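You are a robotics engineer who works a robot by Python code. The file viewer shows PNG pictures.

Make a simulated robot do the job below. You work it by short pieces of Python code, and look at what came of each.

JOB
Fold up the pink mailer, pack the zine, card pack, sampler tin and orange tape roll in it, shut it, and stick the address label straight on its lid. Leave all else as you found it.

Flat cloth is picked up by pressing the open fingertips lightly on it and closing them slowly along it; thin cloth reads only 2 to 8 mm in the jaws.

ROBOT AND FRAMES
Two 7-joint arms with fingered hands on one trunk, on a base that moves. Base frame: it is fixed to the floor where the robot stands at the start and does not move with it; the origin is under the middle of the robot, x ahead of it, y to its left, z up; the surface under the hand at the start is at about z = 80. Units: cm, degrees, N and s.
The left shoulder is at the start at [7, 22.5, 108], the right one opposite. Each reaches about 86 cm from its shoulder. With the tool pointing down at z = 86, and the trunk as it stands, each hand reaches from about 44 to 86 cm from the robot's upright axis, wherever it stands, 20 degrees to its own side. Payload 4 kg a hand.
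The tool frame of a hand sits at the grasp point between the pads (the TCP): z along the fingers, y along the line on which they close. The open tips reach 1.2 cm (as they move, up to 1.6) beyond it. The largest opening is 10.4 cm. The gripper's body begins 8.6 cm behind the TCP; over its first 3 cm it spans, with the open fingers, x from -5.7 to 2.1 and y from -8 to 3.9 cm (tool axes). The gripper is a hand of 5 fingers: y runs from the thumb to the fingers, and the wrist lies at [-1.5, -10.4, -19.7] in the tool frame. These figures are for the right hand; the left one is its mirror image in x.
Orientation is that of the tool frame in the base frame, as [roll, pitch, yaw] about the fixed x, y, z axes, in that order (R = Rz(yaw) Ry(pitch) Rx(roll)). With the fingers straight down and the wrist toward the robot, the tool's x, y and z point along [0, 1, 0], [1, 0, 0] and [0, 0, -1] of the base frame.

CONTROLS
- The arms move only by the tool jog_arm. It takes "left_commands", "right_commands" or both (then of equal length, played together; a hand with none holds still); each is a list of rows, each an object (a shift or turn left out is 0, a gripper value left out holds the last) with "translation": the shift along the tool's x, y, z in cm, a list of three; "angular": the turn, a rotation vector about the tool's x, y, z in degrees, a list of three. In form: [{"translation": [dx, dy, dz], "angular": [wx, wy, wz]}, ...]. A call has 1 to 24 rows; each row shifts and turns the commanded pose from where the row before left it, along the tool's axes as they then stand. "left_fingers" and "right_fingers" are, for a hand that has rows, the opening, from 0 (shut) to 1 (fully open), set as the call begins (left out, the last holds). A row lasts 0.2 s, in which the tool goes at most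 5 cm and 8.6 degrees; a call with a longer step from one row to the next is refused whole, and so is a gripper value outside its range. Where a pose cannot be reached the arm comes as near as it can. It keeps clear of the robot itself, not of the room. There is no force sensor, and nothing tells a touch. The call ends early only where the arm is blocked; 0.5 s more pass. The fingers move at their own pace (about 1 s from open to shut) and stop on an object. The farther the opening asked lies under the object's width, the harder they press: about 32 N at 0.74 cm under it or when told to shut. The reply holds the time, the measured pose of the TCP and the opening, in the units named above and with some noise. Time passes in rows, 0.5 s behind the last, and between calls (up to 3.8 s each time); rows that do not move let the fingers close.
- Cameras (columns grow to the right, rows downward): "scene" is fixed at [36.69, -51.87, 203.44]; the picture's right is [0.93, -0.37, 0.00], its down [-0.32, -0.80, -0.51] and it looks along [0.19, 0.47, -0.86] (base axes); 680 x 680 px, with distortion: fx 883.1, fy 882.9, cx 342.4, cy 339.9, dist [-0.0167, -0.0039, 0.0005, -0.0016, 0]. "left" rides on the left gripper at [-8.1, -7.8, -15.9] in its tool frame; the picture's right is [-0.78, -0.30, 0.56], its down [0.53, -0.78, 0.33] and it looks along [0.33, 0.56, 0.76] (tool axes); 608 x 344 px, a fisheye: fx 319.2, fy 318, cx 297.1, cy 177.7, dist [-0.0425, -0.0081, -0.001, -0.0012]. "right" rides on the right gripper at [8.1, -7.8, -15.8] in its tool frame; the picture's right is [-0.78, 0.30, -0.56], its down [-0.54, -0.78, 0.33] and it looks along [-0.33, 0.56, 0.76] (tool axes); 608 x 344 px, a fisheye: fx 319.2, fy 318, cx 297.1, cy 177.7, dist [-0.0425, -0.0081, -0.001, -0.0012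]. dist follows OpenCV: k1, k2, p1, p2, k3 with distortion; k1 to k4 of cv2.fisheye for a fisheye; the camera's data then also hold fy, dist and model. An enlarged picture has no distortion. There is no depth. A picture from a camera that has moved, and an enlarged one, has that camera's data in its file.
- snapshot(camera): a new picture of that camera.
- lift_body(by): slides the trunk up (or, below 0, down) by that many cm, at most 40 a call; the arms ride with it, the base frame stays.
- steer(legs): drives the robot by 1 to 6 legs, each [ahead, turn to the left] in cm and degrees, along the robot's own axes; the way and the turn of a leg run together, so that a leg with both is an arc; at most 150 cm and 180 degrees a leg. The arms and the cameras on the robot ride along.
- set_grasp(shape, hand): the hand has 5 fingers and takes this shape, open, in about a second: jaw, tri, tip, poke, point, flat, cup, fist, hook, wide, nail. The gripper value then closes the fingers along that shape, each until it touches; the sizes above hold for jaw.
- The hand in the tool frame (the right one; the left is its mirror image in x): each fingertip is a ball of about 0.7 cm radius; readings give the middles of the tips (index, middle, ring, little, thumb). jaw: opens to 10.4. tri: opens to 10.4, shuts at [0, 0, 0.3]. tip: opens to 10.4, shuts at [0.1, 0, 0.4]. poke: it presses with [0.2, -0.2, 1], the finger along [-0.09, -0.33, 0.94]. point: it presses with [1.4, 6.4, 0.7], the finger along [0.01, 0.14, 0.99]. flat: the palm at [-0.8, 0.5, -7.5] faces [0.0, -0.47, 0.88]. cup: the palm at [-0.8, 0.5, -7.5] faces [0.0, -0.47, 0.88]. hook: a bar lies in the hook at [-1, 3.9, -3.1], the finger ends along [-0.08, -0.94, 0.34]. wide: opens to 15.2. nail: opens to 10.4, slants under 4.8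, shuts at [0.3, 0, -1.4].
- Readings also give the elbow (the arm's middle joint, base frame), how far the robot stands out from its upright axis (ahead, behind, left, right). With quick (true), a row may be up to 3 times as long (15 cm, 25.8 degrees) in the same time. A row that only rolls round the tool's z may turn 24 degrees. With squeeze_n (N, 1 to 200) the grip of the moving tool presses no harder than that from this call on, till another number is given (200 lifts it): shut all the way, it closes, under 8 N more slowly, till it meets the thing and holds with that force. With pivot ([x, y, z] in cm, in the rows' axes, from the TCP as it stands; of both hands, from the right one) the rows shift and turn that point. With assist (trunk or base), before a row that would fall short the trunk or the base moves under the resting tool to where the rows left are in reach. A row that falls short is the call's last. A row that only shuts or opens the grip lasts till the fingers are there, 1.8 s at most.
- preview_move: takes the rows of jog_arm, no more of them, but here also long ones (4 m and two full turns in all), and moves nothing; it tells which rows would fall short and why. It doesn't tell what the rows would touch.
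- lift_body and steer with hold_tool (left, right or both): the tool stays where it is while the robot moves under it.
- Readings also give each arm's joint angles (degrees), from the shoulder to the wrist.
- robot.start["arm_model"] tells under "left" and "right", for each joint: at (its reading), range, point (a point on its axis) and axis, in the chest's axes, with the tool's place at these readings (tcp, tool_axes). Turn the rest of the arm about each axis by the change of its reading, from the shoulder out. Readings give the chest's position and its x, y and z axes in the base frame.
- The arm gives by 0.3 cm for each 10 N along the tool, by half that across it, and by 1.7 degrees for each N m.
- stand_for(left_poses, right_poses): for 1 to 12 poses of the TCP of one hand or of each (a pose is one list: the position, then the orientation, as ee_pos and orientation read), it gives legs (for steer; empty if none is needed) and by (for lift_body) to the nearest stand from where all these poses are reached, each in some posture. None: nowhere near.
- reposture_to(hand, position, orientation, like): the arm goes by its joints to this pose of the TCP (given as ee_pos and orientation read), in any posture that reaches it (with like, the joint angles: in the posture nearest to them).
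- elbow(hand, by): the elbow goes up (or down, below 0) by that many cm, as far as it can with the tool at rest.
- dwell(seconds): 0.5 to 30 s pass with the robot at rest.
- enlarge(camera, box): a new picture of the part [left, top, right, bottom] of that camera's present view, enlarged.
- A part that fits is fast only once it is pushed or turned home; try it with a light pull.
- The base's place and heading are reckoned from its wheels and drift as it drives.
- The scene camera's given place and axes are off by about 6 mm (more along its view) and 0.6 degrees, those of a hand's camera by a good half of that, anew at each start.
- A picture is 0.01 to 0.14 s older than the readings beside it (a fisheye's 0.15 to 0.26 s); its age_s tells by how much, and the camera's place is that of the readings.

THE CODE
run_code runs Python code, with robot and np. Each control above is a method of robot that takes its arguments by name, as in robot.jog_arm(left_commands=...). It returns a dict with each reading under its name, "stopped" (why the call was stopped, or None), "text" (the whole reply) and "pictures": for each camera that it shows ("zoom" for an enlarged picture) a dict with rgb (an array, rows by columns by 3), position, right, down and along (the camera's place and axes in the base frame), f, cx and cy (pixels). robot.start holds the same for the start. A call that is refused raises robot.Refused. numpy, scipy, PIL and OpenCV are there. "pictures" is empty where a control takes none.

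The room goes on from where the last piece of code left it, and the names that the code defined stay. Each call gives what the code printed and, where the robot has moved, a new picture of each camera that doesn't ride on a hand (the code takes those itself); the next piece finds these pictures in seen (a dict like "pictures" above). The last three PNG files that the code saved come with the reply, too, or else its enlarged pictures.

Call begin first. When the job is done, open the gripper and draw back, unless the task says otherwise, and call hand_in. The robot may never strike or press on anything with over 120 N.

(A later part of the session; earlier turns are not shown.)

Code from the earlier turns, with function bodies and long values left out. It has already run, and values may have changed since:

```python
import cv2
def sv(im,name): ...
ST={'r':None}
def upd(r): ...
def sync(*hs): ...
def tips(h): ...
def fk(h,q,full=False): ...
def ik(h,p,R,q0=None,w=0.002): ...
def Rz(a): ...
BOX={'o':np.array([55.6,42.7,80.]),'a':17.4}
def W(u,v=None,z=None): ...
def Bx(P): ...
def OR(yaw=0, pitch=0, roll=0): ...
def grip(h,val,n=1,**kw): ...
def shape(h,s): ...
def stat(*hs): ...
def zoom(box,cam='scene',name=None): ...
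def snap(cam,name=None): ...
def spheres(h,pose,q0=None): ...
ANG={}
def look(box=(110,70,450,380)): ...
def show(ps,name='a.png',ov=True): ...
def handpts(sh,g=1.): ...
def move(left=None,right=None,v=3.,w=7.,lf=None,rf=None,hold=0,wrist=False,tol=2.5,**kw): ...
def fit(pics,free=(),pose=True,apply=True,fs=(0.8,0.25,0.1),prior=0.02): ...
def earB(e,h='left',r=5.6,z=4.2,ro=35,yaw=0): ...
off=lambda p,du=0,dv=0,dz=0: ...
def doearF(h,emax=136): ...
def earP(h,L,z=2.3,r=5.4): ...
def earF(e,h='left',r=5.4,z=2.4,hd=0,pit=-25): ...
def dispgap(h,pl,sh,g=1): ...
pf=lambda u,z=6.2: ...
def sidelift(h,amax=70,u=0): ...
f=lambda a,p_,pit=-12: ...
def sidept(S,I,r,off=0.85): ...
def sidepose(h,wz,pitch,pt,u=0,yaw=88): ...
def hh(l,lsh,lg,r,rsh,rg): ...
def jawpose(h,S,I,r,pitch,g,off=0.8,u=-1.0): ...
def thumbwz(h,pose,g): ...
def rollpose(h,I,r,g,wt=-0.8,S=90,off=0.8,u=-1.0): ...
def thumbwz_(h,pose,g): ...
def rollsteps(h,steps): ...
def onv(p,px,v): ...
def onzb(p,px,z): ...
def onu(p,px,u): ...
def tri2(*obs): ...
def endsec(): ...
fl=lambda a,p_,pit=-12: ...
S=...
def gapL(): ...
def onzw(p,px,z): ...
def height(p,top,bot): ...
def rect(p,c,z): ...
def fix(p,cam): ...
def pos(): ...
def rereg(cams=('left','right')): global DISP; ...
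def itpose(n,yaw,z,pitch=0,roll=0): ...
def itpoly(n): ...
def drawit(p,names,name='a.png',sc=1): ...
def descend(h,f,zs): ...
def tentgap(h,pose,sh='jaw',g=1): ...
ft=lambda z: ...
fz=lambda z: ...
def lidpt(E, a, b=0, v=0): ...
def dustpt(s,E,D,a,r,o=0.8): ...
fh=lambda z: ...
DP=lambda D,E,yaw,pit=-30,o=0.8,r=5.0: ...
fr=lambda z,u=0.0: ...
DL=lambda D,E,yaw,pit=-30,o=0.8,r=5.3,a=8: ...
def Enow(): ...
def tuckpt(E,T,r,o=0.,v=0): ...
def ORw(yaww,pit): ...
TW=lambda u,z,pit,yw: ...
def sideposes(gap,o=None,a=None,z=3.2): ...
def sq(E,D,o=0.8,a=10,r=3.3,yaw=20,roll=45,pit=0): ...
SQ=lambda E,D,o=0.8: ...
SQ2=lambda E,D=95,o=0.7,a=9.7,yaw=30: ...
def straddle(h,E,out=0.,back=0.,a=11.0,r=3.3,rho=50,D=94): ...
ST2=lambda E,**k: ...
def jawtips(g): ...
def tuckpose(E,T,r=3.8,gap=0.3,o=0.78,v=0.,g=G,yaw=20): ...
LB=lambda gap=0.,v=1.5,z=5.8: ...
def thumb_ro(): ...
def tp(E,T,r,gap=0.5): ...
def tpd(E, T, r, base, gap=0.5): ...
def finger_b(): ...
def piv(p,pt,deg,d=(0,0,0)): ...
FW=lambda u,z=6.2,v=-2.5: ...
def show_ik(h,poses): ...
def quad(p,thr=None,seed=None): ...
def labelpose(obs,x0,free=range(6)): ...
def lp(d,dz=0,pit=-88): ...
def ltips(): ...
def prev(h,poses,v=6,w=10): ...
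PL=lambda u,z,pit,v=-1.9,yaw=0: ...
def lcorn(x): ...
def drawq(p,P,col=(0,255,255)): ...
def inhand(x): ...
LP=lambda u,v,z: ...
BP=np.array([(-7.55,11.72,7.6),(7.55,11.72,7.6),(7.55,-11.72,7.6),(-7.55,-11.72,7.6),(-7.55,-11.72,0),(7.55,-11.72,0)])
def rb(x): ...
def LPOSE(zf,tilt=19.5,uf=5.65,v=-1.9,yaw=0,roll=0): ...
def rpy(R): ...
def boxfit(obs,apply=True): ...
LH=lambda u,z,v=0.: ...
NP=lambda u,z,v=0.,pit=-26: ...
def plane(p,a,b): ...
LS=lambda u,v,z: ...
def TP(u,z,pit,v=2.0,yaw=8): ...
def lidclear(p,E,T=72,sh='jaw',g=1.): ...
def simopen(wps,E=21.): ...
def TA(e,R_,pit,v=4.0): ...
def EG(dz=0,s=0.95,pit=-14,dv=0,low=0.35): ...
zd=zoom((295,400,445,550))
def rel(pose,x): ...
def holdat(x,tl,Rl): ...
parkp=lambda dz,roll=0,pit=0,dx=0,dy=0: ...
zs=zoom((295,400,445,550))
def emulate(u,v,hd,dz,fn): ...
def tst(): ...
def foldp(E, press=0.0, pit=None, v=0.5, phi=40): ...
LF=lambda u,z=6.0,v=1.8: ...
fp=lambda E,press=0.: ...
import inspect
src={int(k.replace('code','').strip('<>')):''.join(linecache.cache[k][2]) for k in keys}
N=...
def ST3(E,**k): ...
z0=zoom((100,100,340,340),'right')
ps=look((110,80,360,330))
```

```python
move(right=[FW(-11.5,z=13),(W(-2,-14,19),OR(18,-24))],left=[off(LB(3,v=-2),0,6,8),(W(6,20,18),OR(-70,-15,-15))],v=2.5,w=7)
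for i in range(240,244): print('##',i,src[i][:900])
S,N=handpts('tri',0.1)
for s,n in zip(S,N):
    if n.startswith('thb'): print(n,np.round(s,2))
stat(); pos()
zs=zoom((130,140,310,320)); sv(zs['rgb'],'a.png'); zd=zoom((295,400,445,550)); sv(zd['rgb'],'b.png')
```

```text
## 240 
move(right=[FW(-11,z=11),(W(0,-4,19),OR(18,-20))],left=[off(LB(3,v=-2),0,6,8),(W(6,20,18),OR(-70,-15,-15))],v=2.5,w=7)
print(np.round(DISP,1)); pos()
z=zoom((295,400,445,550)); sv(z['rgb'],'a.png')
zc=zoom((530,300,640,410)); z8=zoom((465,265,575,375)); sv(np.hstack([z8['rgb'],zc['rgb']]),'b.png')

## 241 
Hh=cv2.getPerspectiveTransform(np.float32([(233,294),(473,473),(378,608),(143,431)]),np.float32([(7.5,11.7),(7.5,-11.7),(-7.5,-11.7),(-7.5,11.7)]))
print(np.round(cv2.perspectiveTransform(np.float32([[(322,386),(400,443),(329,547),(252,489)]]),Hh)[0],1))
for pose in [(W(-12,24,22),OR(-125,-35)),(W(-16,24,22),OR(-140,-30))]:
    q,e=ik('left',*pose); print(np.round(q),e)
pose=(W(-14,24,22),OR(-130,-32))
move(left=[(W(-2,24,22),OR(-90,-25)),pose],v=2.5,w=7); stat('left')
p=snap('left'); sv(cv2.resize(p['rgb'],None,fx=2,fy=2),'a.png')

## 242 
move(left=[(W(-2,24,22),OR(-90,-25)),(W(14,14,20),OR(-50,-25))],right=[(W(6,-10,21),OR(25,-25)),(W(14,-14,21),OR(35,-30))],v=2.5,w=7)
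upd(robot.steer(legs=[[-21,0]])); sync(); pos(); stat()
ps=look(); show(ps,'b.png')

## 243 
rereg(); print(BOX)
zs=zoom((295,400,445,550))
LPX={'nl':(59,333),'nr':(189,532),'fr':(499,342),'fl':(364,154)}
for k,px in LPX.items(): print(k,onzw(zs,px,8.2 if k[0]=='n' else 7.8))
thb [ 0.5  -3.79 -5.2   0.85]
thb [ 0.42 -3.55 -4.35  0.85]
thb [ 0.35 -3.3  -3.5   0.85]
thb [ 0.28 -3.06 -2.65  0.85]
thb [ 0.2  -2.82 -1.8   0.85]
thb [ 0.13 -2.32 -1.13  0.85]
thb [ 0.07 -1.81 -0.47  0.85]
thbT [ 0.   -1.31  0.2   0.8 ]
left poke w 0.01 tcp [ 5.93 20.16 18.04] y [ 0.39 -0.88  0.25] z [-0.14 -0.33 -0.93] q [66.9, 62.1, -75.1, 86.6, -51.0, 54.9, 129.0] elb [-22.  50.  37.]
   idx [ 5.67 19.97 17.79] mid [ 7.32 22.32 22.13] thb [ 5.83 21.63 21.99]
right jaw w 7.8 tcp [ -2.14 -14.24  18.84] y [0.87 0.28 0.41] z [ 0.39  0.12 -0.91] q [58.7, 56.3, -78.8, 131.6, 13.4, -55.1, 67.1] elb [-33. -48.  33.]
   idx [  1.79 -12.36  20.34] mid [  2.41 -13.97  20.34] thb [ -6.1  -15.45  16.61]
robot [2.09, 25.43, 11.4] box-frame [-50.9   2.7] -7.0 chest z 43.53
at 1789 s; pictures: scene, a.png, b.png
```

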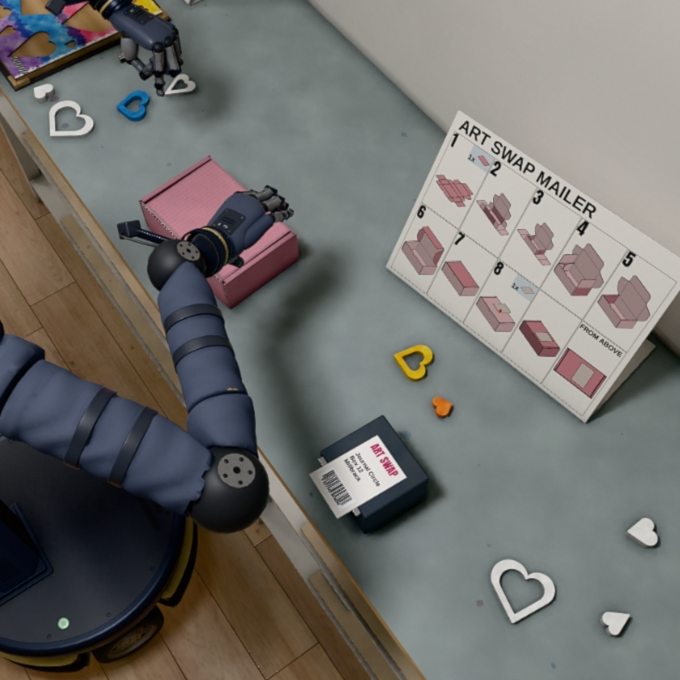

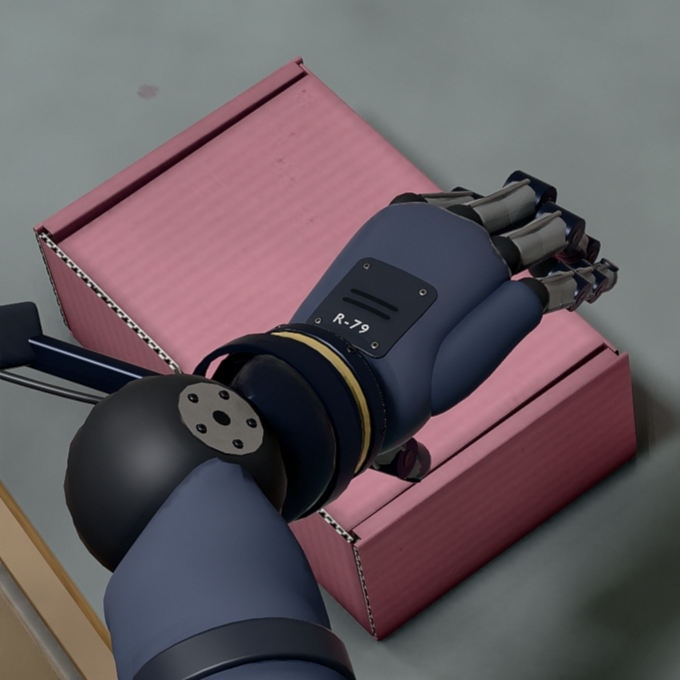

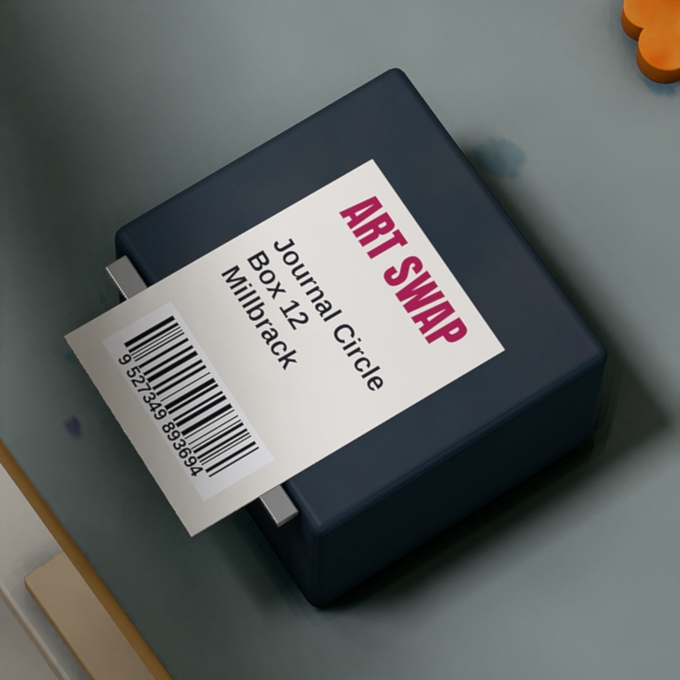

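```python
move(left=[(W(12,16,21),OR(-55,-25))],right=[(W(10,-13,21),OR(28,-27))],v=2.5,w=7)
upd(robot.steer(legs=[[-21,0]])); sync(); pos()
upd(robot.lift_body(by=-10,hold_tool='both')); sync(); pos(); stat()
V0=(W(-12,-35,22),OR(10,-45)); V1=(np.array([42,-14.8,99.]),ORw(8.7,-55))
r=upd(robot.elbow(hand='right',by=-15)); stat('right')
print(prev('right',[V0,V1])); show_ik('right',[V0,V1,lp(-7,5,-72),lp(1.0,0,-90)])
ps=look((110,80,360,330)); show(ps,'b.png')
```

```text
robot [-17.3, 21.81, 11.1] box-frame [-70.4   5.4] -7.3 chest z 43.709999999999994
robot [-17.29, 21.81, 11.1] box-frame [-70.4   5.4] -7.3 chest z 33.510000000000005
left poke w 0.01 tcp [-7.96 18.46 21.13] y [ 0.52 -0.74  0.42] z [ 0.24 -0.35 -0.91] q [83.4, 64.0, -79.6, 99.8, -73.0, 35.0, 158.3] elb [-41.  53.  32.]
   idx [-8.07 18.21 20.83] mid [-8.52 20.9  25.27] thb [-9.66 19.82 24.75]
right jaw w 7.8 tcp [-10.14 -11.04  20.98] y [0.79 0.41 0.45] z [ 0.4   0.2  -0.89] q [86.0, 48.4, -84.5, 108.1, 50.2, -38.1, 43.0] elb [-46. -44.  32.]
   idx [-6.66 -8.56 22.69] mid [ -5.77 -10.04  22.7 ] thb [-13.74 -12.86  18.55]
right jaw w 7.8 tcp [-10.23 -10.94  20.83] y [0.79 0.41 0.45] z [ 0.4   0.2  -0.89] q [50.8, 32.7, -36.4, 108.2, 46.1, -62.6, 15.2] elb [-46. -38.  17.]
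   idx [-6.74 -8.45 22.54] mid [-5.85 -9.94 22.55] thb [-13.82 -12.76  18.4 ]
every row is in reach
right fingertips at the last pose, as now bent (base frame): [[44.9, -13.7, 102.5], [45.1, -15.4, 102.5], [45.1, -17.1, 102.8], [44.3, -18.8, 103.7], [39.6, -15.2, 94.9]]
[ 22.  54.  -7. 108.  54. -33.   6.] 0.0 elb [-61. -45.  16.] wr [-33. -40.  29.]
[-18.  39.  35. 120.  53. -24.  -5.] 0.0 elb [-75. -38.  10.] wr [-48. -46.  22.]
[-26.  40.  19. 107.  43.  20.   1.] 0.0 elb [-78. -38.  11.] wr [-48. -45.   9.]
[ 2. 34. -1. 70. 28. 53. 10.] 0.0 elb [-66. -37.   7.] wr [-38. -47.  -3.]
at 1796 s; pictures: scene, b.png
```

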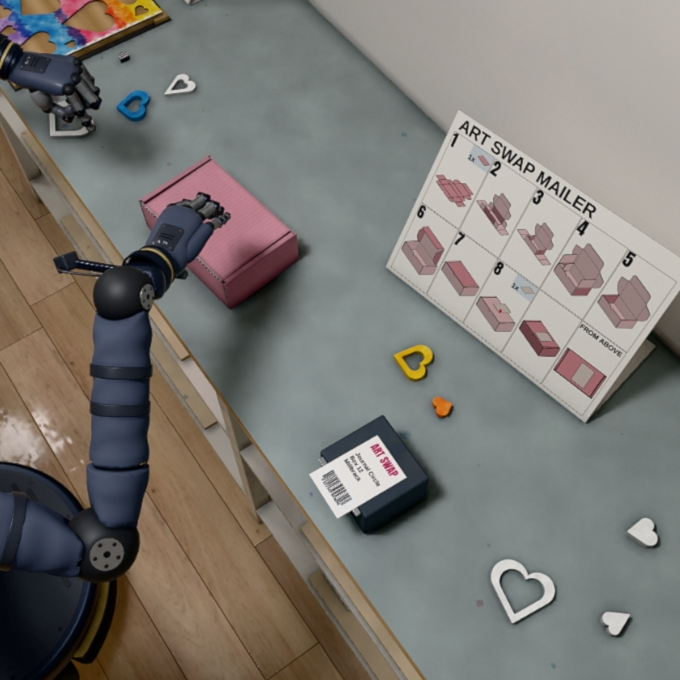

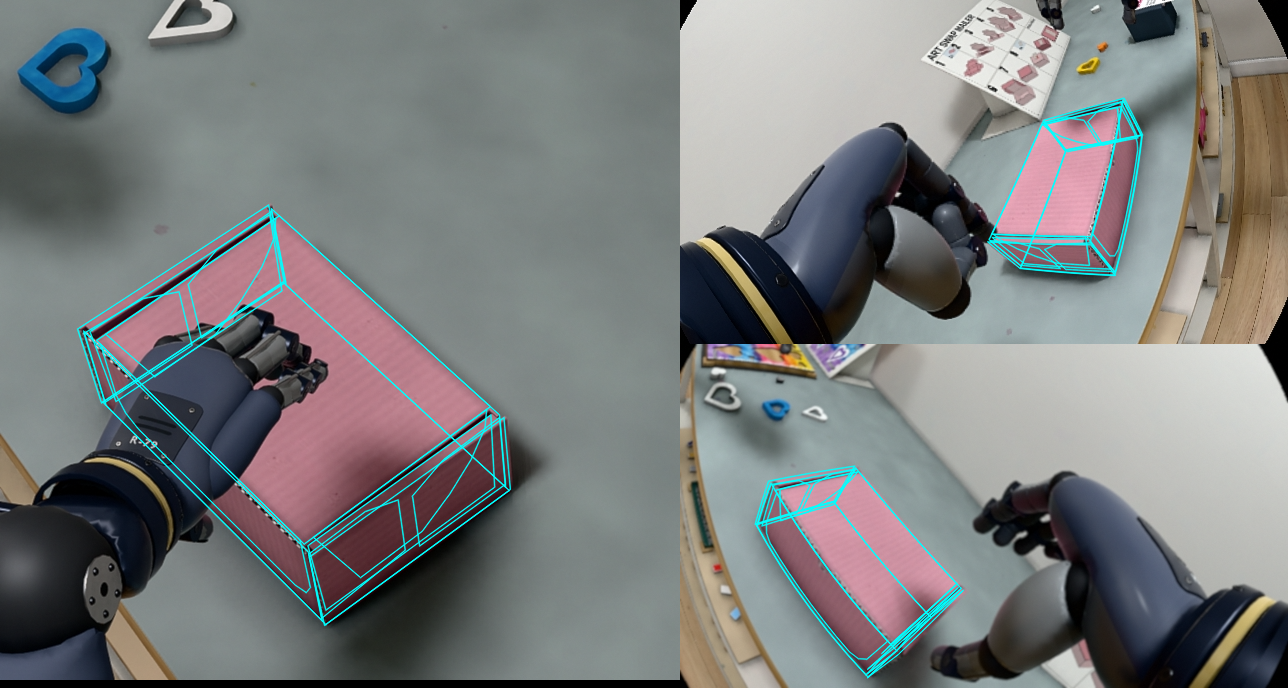

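```python
move(right=[V0],v=2.5,w=6); upd(robot.elbow(hand='right',by=-8)); stat('right')
move(right=[V1],v=2.5,w=6,hold=2); stat('right')
shape('right','tri'); grip('right',0.25,3); sync('right')
zr1=zoom((125,225,243,343),'right'); zs=zoom((295,400,445,550))
sv(zr1['rgb'],'a.png'); print(src[246][-700:]); print(src[247][-500:])
```

```text
right jaw w 7.8 tcp [-11.95 -35.04  21.96] y [0.7  0.12 0.71] z [ 0.7   0.12 -0.71] q [21.5, 36.1, 6.6, 108.2, 54.2, -48.7, -10.4] elb [-57. -39.  10.]
   idx [ -8.62 -33.83  24.9 ] mid [ -8.21 -35.52  24.94] thb [-14.99 -35.54  18.4 ]
right elbow low [-73.07 -35.02   6.15]
right jaw w 7.8 tcp [-25.89 -48.03  18.99] y [ 0.56 -0.1   0.82] z [ 0.81 -0.14 -0.57] q [-11.7, 30.8, 37.0, 120.0, 58.6, -32.4, -17.0] elb [-73. -35.   6.]
   idx [-22.9  -47.93  22.5 ] mid [-23.1  -49.65  22.55] thb [-28.25 -47.59  14.95]
0],key=cv2.contourArea); h=cv2.convexHull(c)
    for e in np.arange(2,40,1.):
        a=cv2.approxPolyDP(h,e,True)
        if len(a)==4: break
    a=a[:,0].astype(float); P=c[:,0].astype(float); Ls=[]
    for i in range(4):
        p0,p1=a[i],a[(i+1)%4]; d=(p1-p0)/np.linalg.norm(p1-p0); n=np.array([-d[1],d[0]]); t=(P-p0)@d/np.linalg.norm(p1-p0)
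        s=P[(abs((P-p0)@n)<5)&(t>0.1)&(t<0.9)]; vx,vy,x0,y0=cv2.fitLine(s.astype(np.float32),cv2.DIST_HUBER,0,0.01,0.01).ravel(); Ls.append(np.cross([x0,y0,1],[x0+vx,y0+vy,1]))
    X=np.array([np.cross(Ls[i-1],Ls[i]) for i in range(4)]); return X[:,:2]/X[:,2:]
qr=quad(zr1,165,(330,300)); qs=quad(zs,160,(280,340)); print(np.round(qr,1),np.round(qs,1))

ean(0)-p['position']) for p,q in obs])
    s=least_squares(res,np.array(x0,float)[free]); x=np.array(x0,float); x[free]=s.x; return x,np.abs(s.fun).max()
x0=[48.5,-13.8,88,8.7,0,0]
print('right',labelpose([(zr1,qr)],x0)); print('right flat',labelpose([(zr1,qr)],x0,range(4))); print('scene flat',labelpose([(zs,qs)],x0,range(4))); print('both',labelpose([(zr1,qr),(zs,qs)],x0))
for px,px2 in(((170,233),(106,268)),((555,384),(280,520))): X,e=tri2((zr1,px),(zs,px2)); print('bar',np.round(W(*X),2),e)
at 1805 s; pictures: scene, a.png
```

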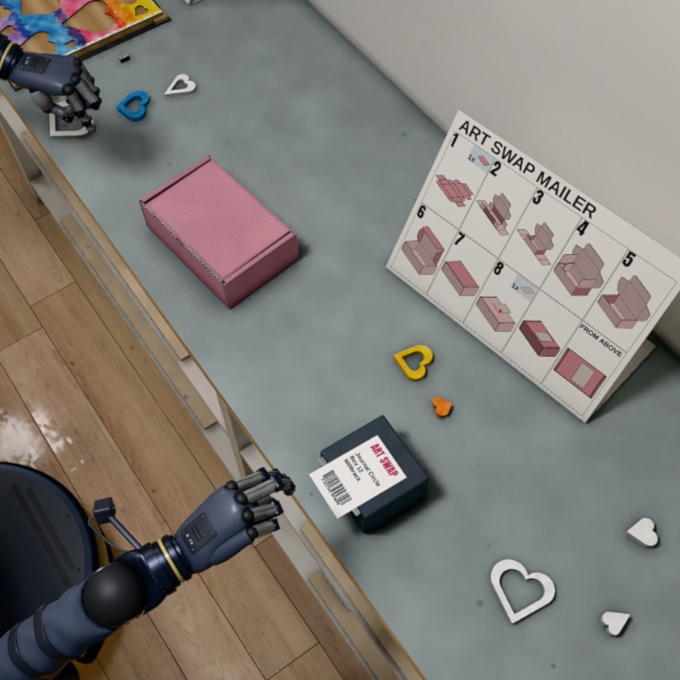

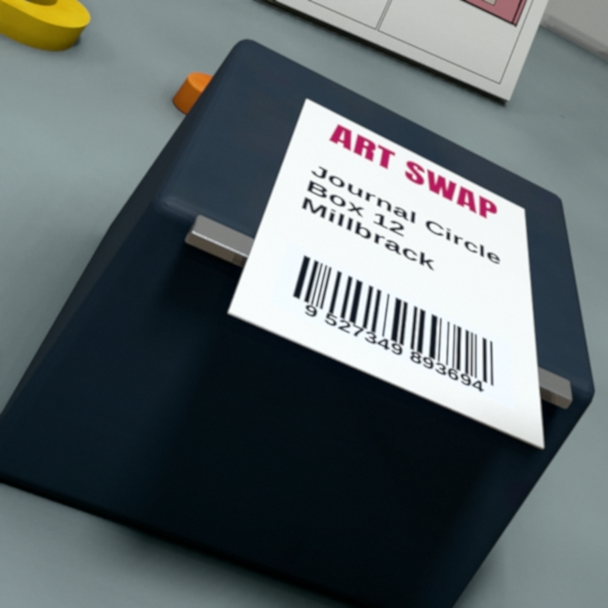

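```python
def order(q,ref):
    return np.array([q[np.linalg.norm(q-r,axis=1).argmin()] for r in np.array(ref,float)])
qr=order(quad(zr1,165,(400,300)),[(307,99),(525,208),(543,448),(229,313)]); qs=order(quad(zs,160,(280,340)),[(373,159),(504,350),(192,536),(65,336)]); print(np.round(qr,1),np.round(qs,1))
x0=[48.5,-13.8,88,8.7,0,0]
print('right',labelpose([(zr1,qr)],x0)); print('right flat',labelpose([(zr1,qr)],x0,range(4))); print('scene flat',labelpose([(zs,qs)],x0,range(4))); print('both',labelpose([(zr1,qr),(zs,qs)],x0))
for px,px2 in(((185,238),(106,268)),((566,398),(280,520))): X,e=tri2((zr1,px),(zs,px2)); print('bar',np.round(W(*X),2),e)
zb=zoom((135,143,305,313)); sv(zb['rgb'],'a.png')
```

```text
[[306.2  98.6]
 [523.4 208.8]
 [543.1 447.3]
 [228.  311.9]] [[371.8 159.1]
 [503.7 349.2]
 [191.  535.7]
 [ 63.7 336. ]]
right (array([ 48.33, -13.6 ,  87.38,   7.57,   0.03,  -0.35]), np.float64(0.009776495700737735))
right flat (array([ 48.32, -13.6 ,  87.38,   7.65,   0.  ,   0.  ]), np.float64(0.03360997484176594))
scene flat (array([ 48.31, -13.5 ,  87.5 ,   7.77,   0.  ,   0.  ]), np.float64(0.008737802899587028))
both (array([ 48.29, -13.55,  87.42,   7.73,  -0.05,  -0.26]), np.float64(0.0816562622330031))
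bar [49.91 -8.12 87.13] [0.07, 0.07]
bar [ 51.5  -17.91  87.27] [0.06, 0.06]
at 1805 s; pictures: a.png
```

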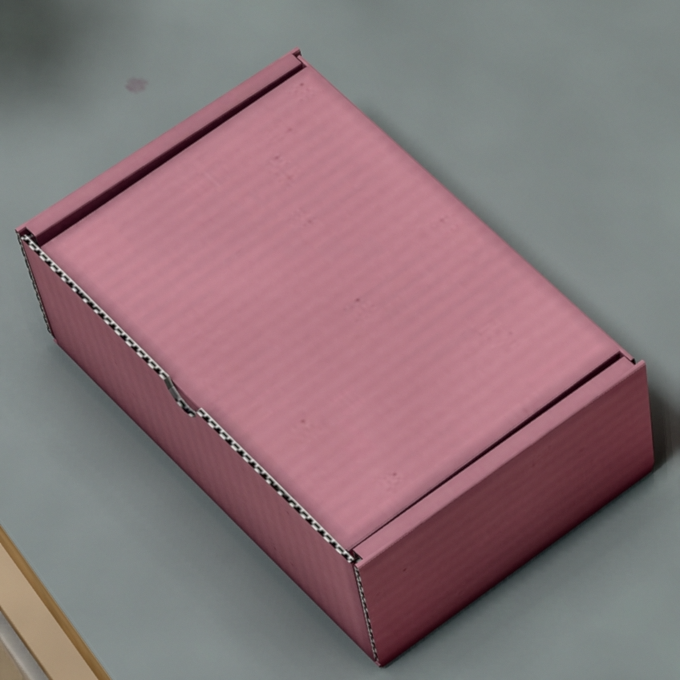

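```python
bq=np.array([(16,231),(298,49),(645,362),(357,566),(381,667),(654,466)],float)
xb=boxfit([(zb,BP,bq)],apply=False); print(BOX)
zc=zoom((535,315,635,415)); z8=zoom((465,265,575,375)); sv(np.hstack([z8['rgb'],zc['rgb']]),'b.png')
pr=snap('right'); sv(cv2.resize(pr['rgb'],None,fx=2,fy=2),'a.png')
```

```text
box [51.46 39.28 18.43 -0.52] max res 0.1
{'o': array([51.23, 38.91, 80.03]), 'a': np.float64(18.43264417956847)}
at 1805 s; pictures: b.png, a.png
```

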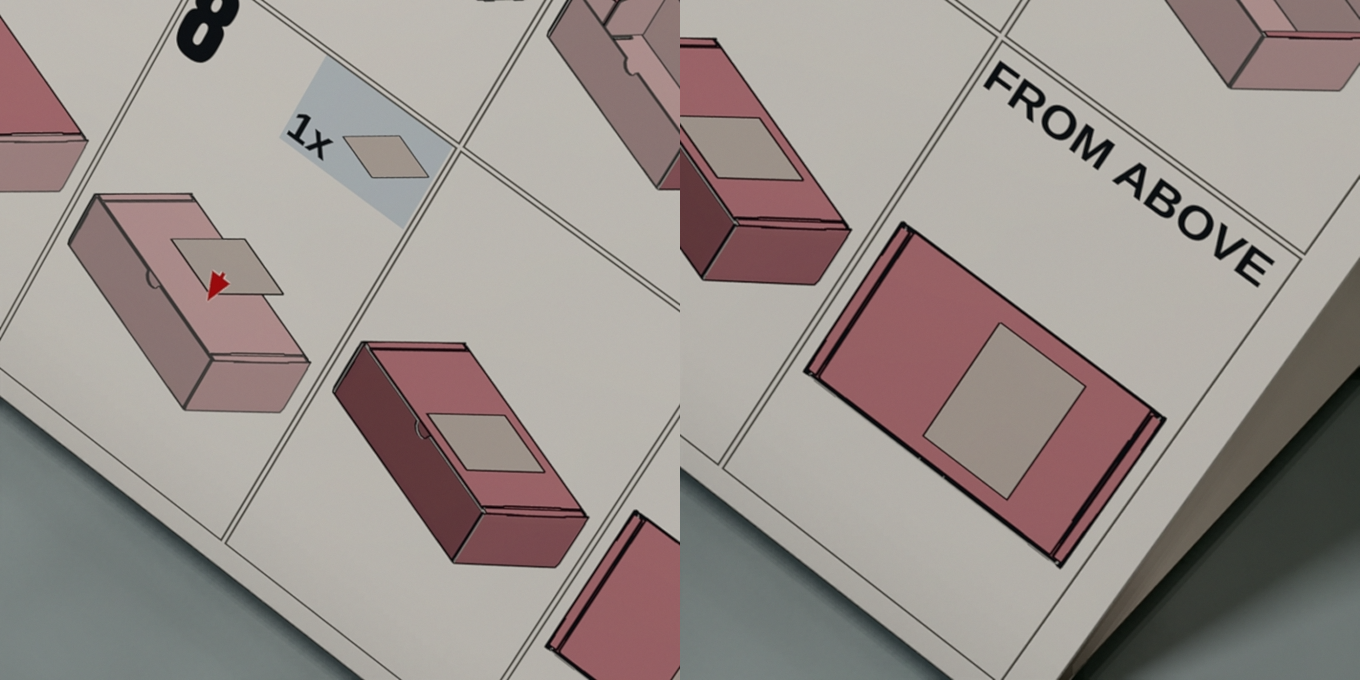

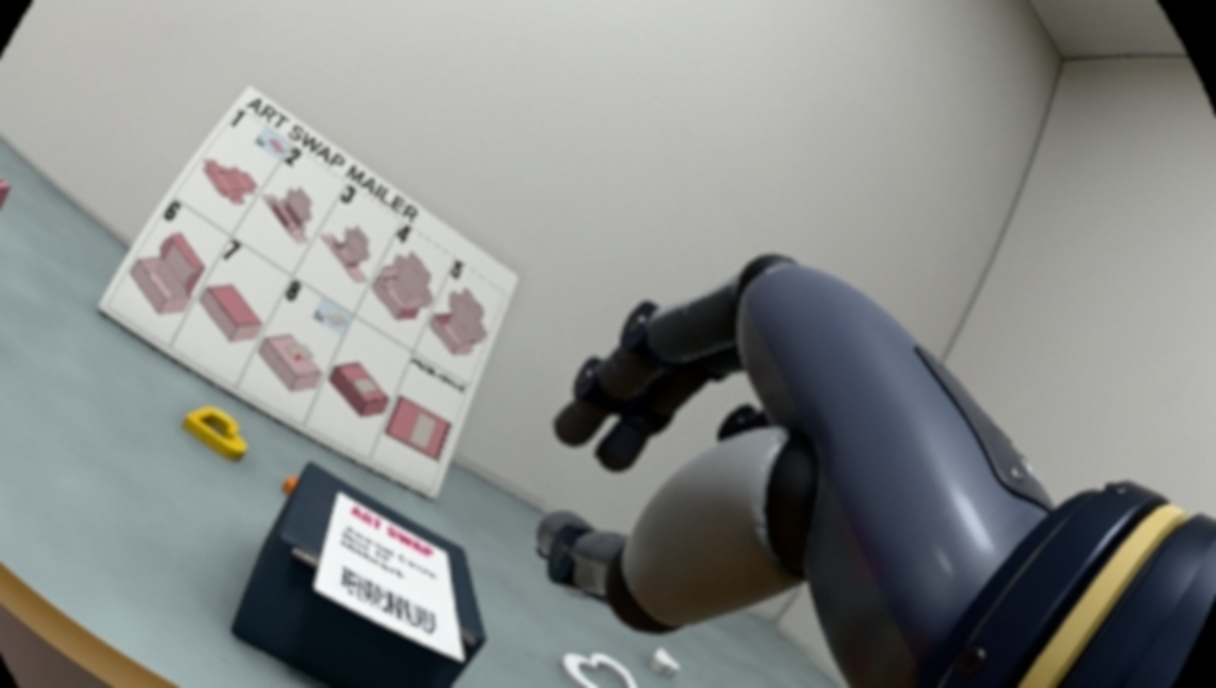

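```python
LB0=np.array([48.32,-13.58,87.38]); LA=7.65
def ltips(): return np.round((tips('right')[[0,1,4]]-LB0)@Rz(LA),2).tolist()
move(right=[lp(-7,5,-72),lp(-3,0)],v=1.5,w=5,hold=2); stat('right'); print(ltips())
X0=np.r_[LB0,LA,0,0]
z0=zoom((190,170,330,310),'right'); sv(np.hstack([z0['rgb'],drawq(z0,lcorn(X0))]),'a.png'); z=zoom((265,390,445,570)); sv(z['rgb'],'b.png')
```

```text
right elbow low [-60.14 -20.66   1.33]
right tri w 2.34 tcp [-22.52 -48.1    7.38] y [ 0.03 -0.    1.  ] z [ 0.98 -0.18 -0.03] q [9.4, 0.9, 49.1, 79.6, 129.8, -57.1, -122.8] elb [-60. -21.   1.]
   idx [-21.93 -47.34   9.4 ] mid [-22.24 -49.11   9.34] thb [-22.32 -48.12   5.34]
[[-2.81, 1.03, 2.05], [-2.79, -0.76, 1.99], [-3.05, 0.19, -2.01]]
at 1808 s; pictures: scene, a.png, b.png
```

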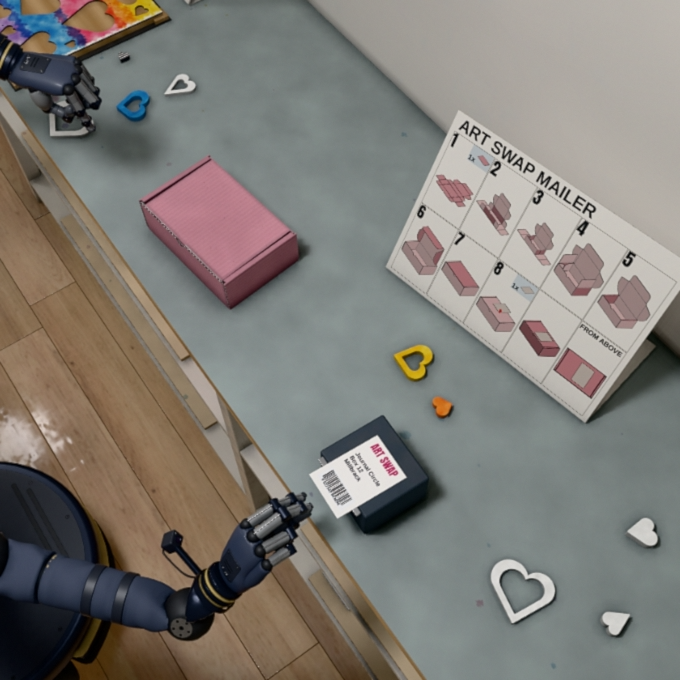

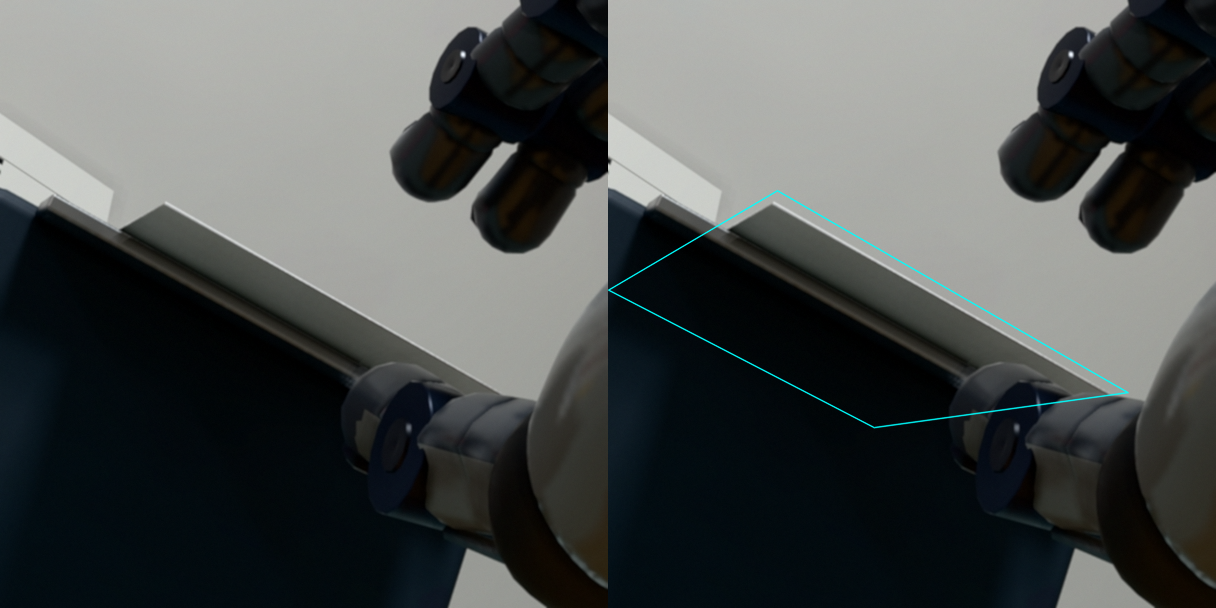

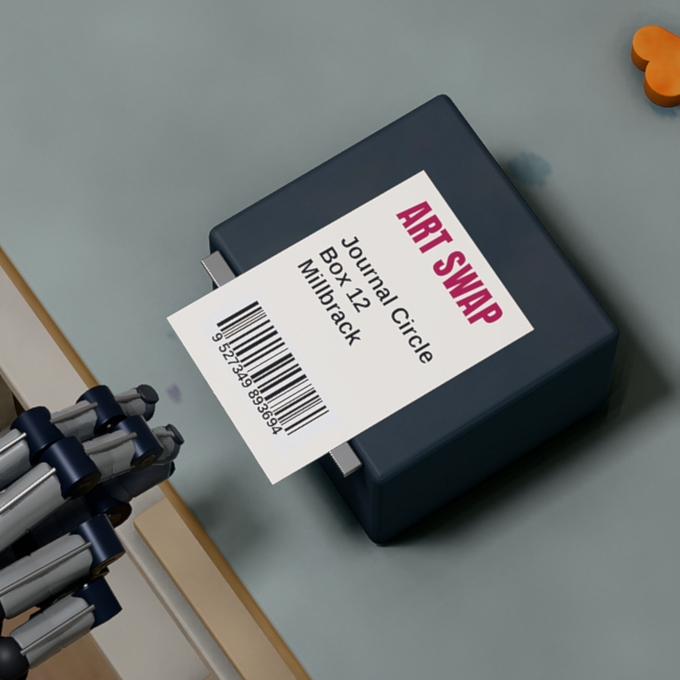

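```python
carry=[lp(0.9,0,-89),lp(-2,8,-82),PL(-16,17,-78,v=-28),PL(-10,17,-74),PL(-4.8,15,-74),PL(-4.8,10.3,-78),PL(-4.8,8.8,-40),PL(-8,10,-40)]
print(prev('right',carry)); show_ik('right',carry)
q0=np.array([2,34,-1,70,28,53,10.])
for p in carry:
    q0,e=ik('right',*p,q0); pts=fk('right',q0,True)[2]; print(np.round(q0),round(e,2),np.round(Bx(pts[3])))
```

```text
every row is in reach
right fingertips at the last pose, as now bent (base frame): [[45.5, 35.9, 91.2], [46.0, 34.3, 91.2], [40.9, 30.9, 94.1], [40.8, 29.7, 94.5], [42.8, 34.2, 88.7]]
[  15.    3.   48.   72.  130.  -58. -127.] 0.0 elb [-57. -22.   2.] wr [-39. -47.  -3.]
[   5.    7.   41.   98.  120.  -37. -103.] 0.0 elb [-63. -23.   1.] wr [-43. -46.   8.]
[ -0.  -1.  16. 114.  99. -22. -91.] 0.0 elb [-65. -18.   1.] wr [-38. -30.  11.]
[  4. -18. -19. 103.  78.   7. -98.] 0.0 elb [-61.  -8.   3.] wr [-32.  -3.  13.]
[ 15. -10. -24.  90.  73.  17. -82.] 0.0 elb [-56. -13.   3.] wr [-27.  -3.  11.]
[ 19.  -1. -36.  80.  62.  34. -59.] 0.0 elb [-54. -18.   3.] wr [-27.  -3.   4.]
[  37.   10.  -51.   95.  157.   58. -124.] 0.0 elb [-46. -25.   8.] wr [-26.  -3.  17.]
[  35.   12.  -51.  103.  157.   63. -126.] 0.0 elb [-48. -26.   8.] wr [-29.  -3.  19.]
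[ 1. 34. -0. 72. 28. 51.  9.] 0.0 [-67. -37.   7.]
[-12.  37.  14.  98.  33.  26.   6.] 0.0 [-72. -38.   8.]
[ -3.  20.   1. 114.  25.   6.  -4.] 0.0 [-68. -29.   3.]
[ 10.  -3. -32. 103. -85. -24.  78.] 0.01 [-59. -16.   2.]
[ 19.  -2. -34.  90. -93. -27.  94.] 0.0 [-54. -17.   3.]
[  23.    4.  -44.   80. -107.  -39.  116.] 0.0 [-52. -21.   4.]
[ 40.  12. -54.  95. -22. -59.  60.] 0.0 [-46. -26.   9.]
[ 37.  14. -55. 103. -22. -64.  58.] 0.0 [-47. -27.   9.]
at 1808 s; pictures: scene
```

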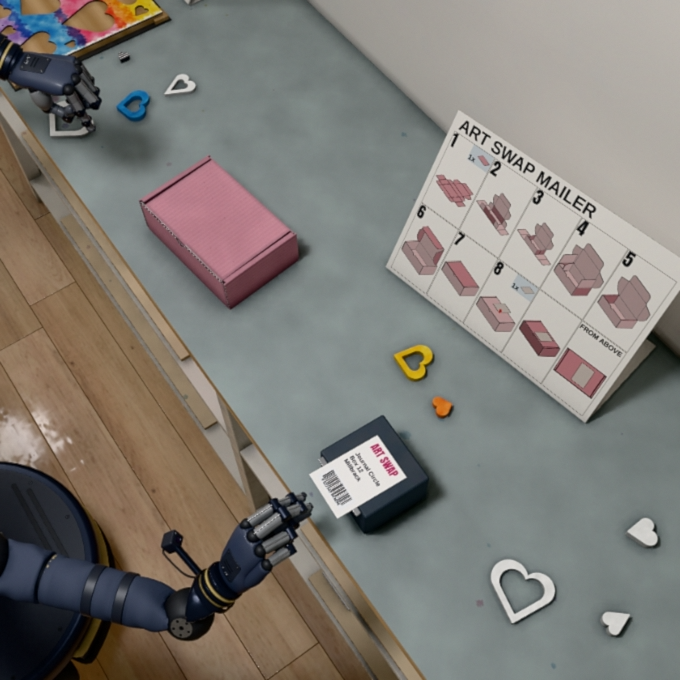

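```python
move(right=[lp(1.0,0.04,-89)],v=0.6,hold=2); print(ltips())
z1=zoom((200,150,340,290),'right'); sv(np.hstack([z1['rgb'],drawq(z1,lcorn(X0))]),'a.png'); z=zoom((265,390,445,570)); sv(z['rgb'],'b.png')
```

```text
right elbow low [-56.78 -22.35   2.23]
[[1.32, 0.91, 2.08], [1.34, -0.88, 2.03], [1.14, 0.06, -1.97]]
at 1810 s; pictures: scene, a.png, b.png
```

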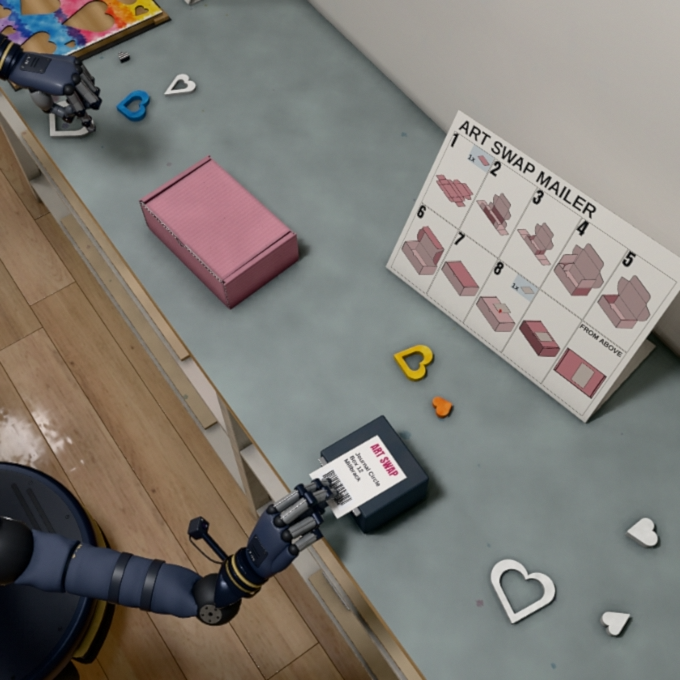

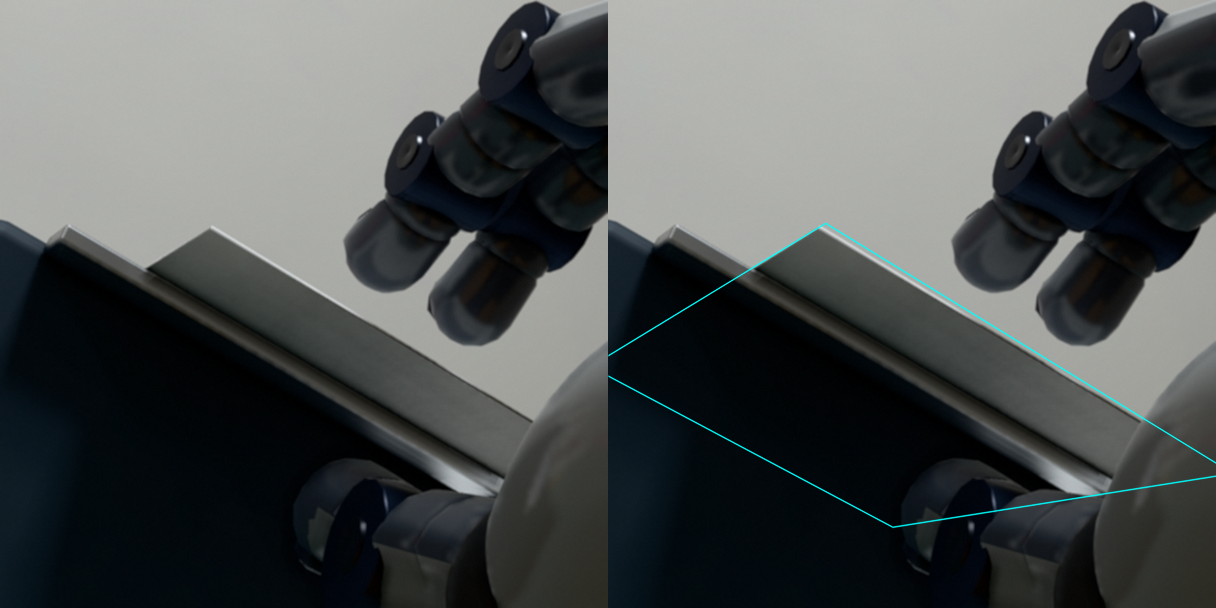

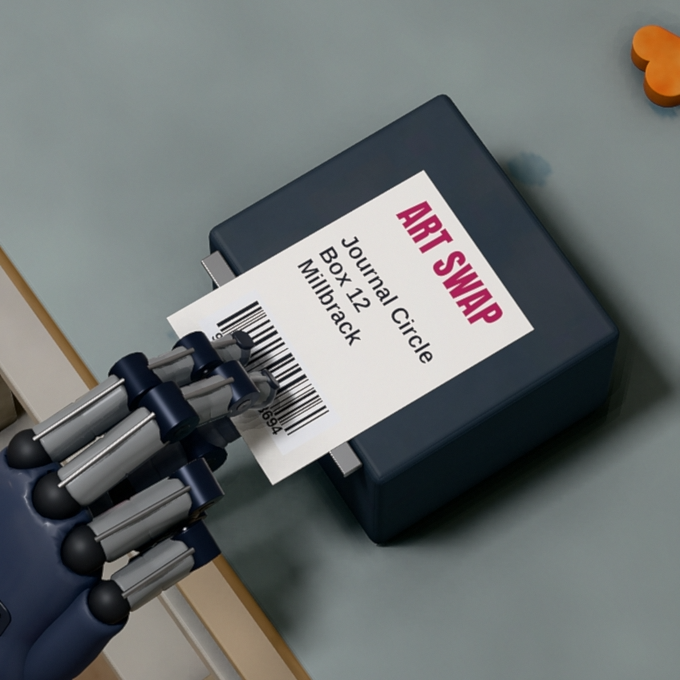

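```python
move(right=[lp(0.85,0.1,-90)],v=0.3,hold=1); print(ltips())
print(grip('right',0.08,3),ltips())
print(grip('right',0.0,6,squeeze_n=7),ltips()); print(np.round(np.array(ST['r']['right_fingertips'])[[0,1,4]],2).tolist())
z0=zoom((200,150,340,290),'right')
move(right=[lp(0.75,1.0,-87)],v=0.15,w=1,hold=2); print(ltips())
z1=zoom((170,140,340,310),'right'); z=zoom((265,390,445,570)); sv(np.hstack([z0['rgb'],z1['rgb']]),'a.png'); sv(drawq(z,lcorn(np.r_[48.31,-13.5,87.5,7.77,0,0])),'b.png')
```

```text
right elbow low [-56.66 -22.28   2.63]
[[1.13, 0.81, 2.15], [1.16, -0.98, 2.09], [1.0, -0.02, -1.91]]
0.75 [[1.15, 0.9, 1.22], [1.21, -0.92, 1.24], [1.06, -0.08, -1.05]]
0.02 [[1.16, 0.84, 0.64], [1.04, -0.96, 0.68], [1.06, 0.02, -0.42]]
[[0.87, 0.53, 0.41], [-0.93, 0.57, 0.28], [0.05, -0.53, 0.31]]
right elbow low [-57.83 -22.1    1.98]
[[1.0, 0.83, 1.37], [0.88, -0.97, 1.42], [0.85, 0.01, 0.31]]
at 1815 s; pictures: scene, a.png, b.png
```

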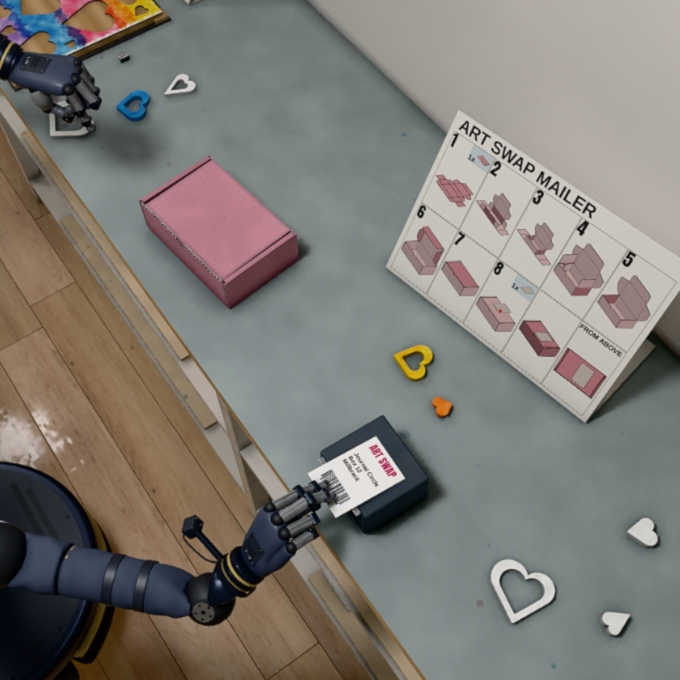

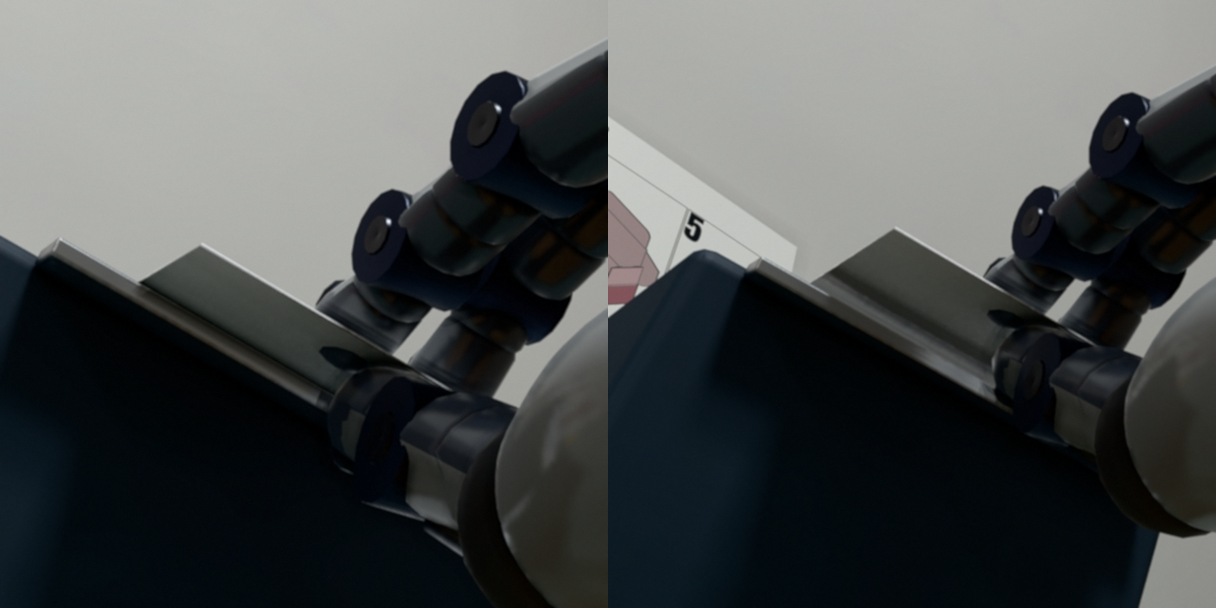

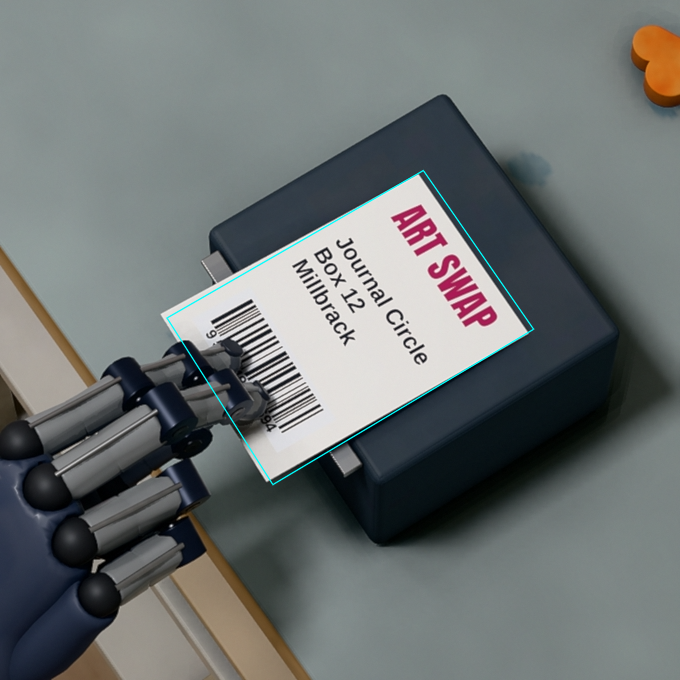

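```python
move(right=[lp(0.2,3,-86),lp(-2,8,-82)],v=0.7,w=2,hold=2)
z=zoom((245,380,445,580)); sv(z['rgb'],'b.png')
print(prev('right',[PL(-16,17,-78,v=-28),PL(-10,17,-76,v=-12)]))
move(right=[PL(-16,17,-78,v=-28)],v=2,w=4,hold=1); stat('right')
r=upd(robot.elbow(hand='right',by=4)); stat('right')
print(prev('right',[PL(-4.8,15,-76),PL(-4.8,10.3,-78),PL(-4.8,8.8,-40),PL(-8,10,-40)]))
```

```text
right elbow low [-62.94 -23.79   1.15]
every row is in reach
right fingertips at the last pose, as now bent (base frame): [[45.5, 25.4, 97.4], [46.0, 23.6, 97.5], [39.9, 19.9, 98.2], [39.9, 18.6, 98.3], [45.3, 24.4, 96.4]]
right elbow low [-65.85 -21.45   0.7 ]
right tri w 0.02 tcp [-16.31 -27.99  16.9 ] y [0.21 0.   0.98] z [ 0.98  0.   -0.21] q [-1.9, 5.5, 10.8, 113.7, 107.1, -14.4, -94.5] elb [-66. -21.   1.]
   idx [-15.8  -27.12  17.33] mid [-15.91 -28.92  17.4 ] thb [-16.21 -27.98  16.31]
right tri w 0.02 tcp [-16.27 -28.02  16.9 ] y [ 0.21 -0.    0.98] z [ 0.98  0.   -0.21] q [-2.7, 11.2, 6.8, 113.6, 123.5, -8.9, -107.5] elb [-67. -24.   1.]
   idx [-15.76 -27.15  17.33] mid [-15.88 -28.95  17.39] thb [-16.18 -28.    16.31]
right hand would fall short: row 3, 4, 5, 6, 7, 8 (row 3: the arm would meet the robot's body; short by 0.6 cm and 0.0 degrees; another posture of the arm reaches the last pose; with assist the robot looks for a place from which the rows are in reach)
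right fingertips at the last pose, as now bent (base frame): [[44.3, 35.7, 90.2], [44.9, 34.0, 90.4], [40.5, 30.8, 95.0], [40.6, 29.5, 95.3], [43.7, 34.5, 89.7]]
at 1822 s; pictures: scene, b.png
```

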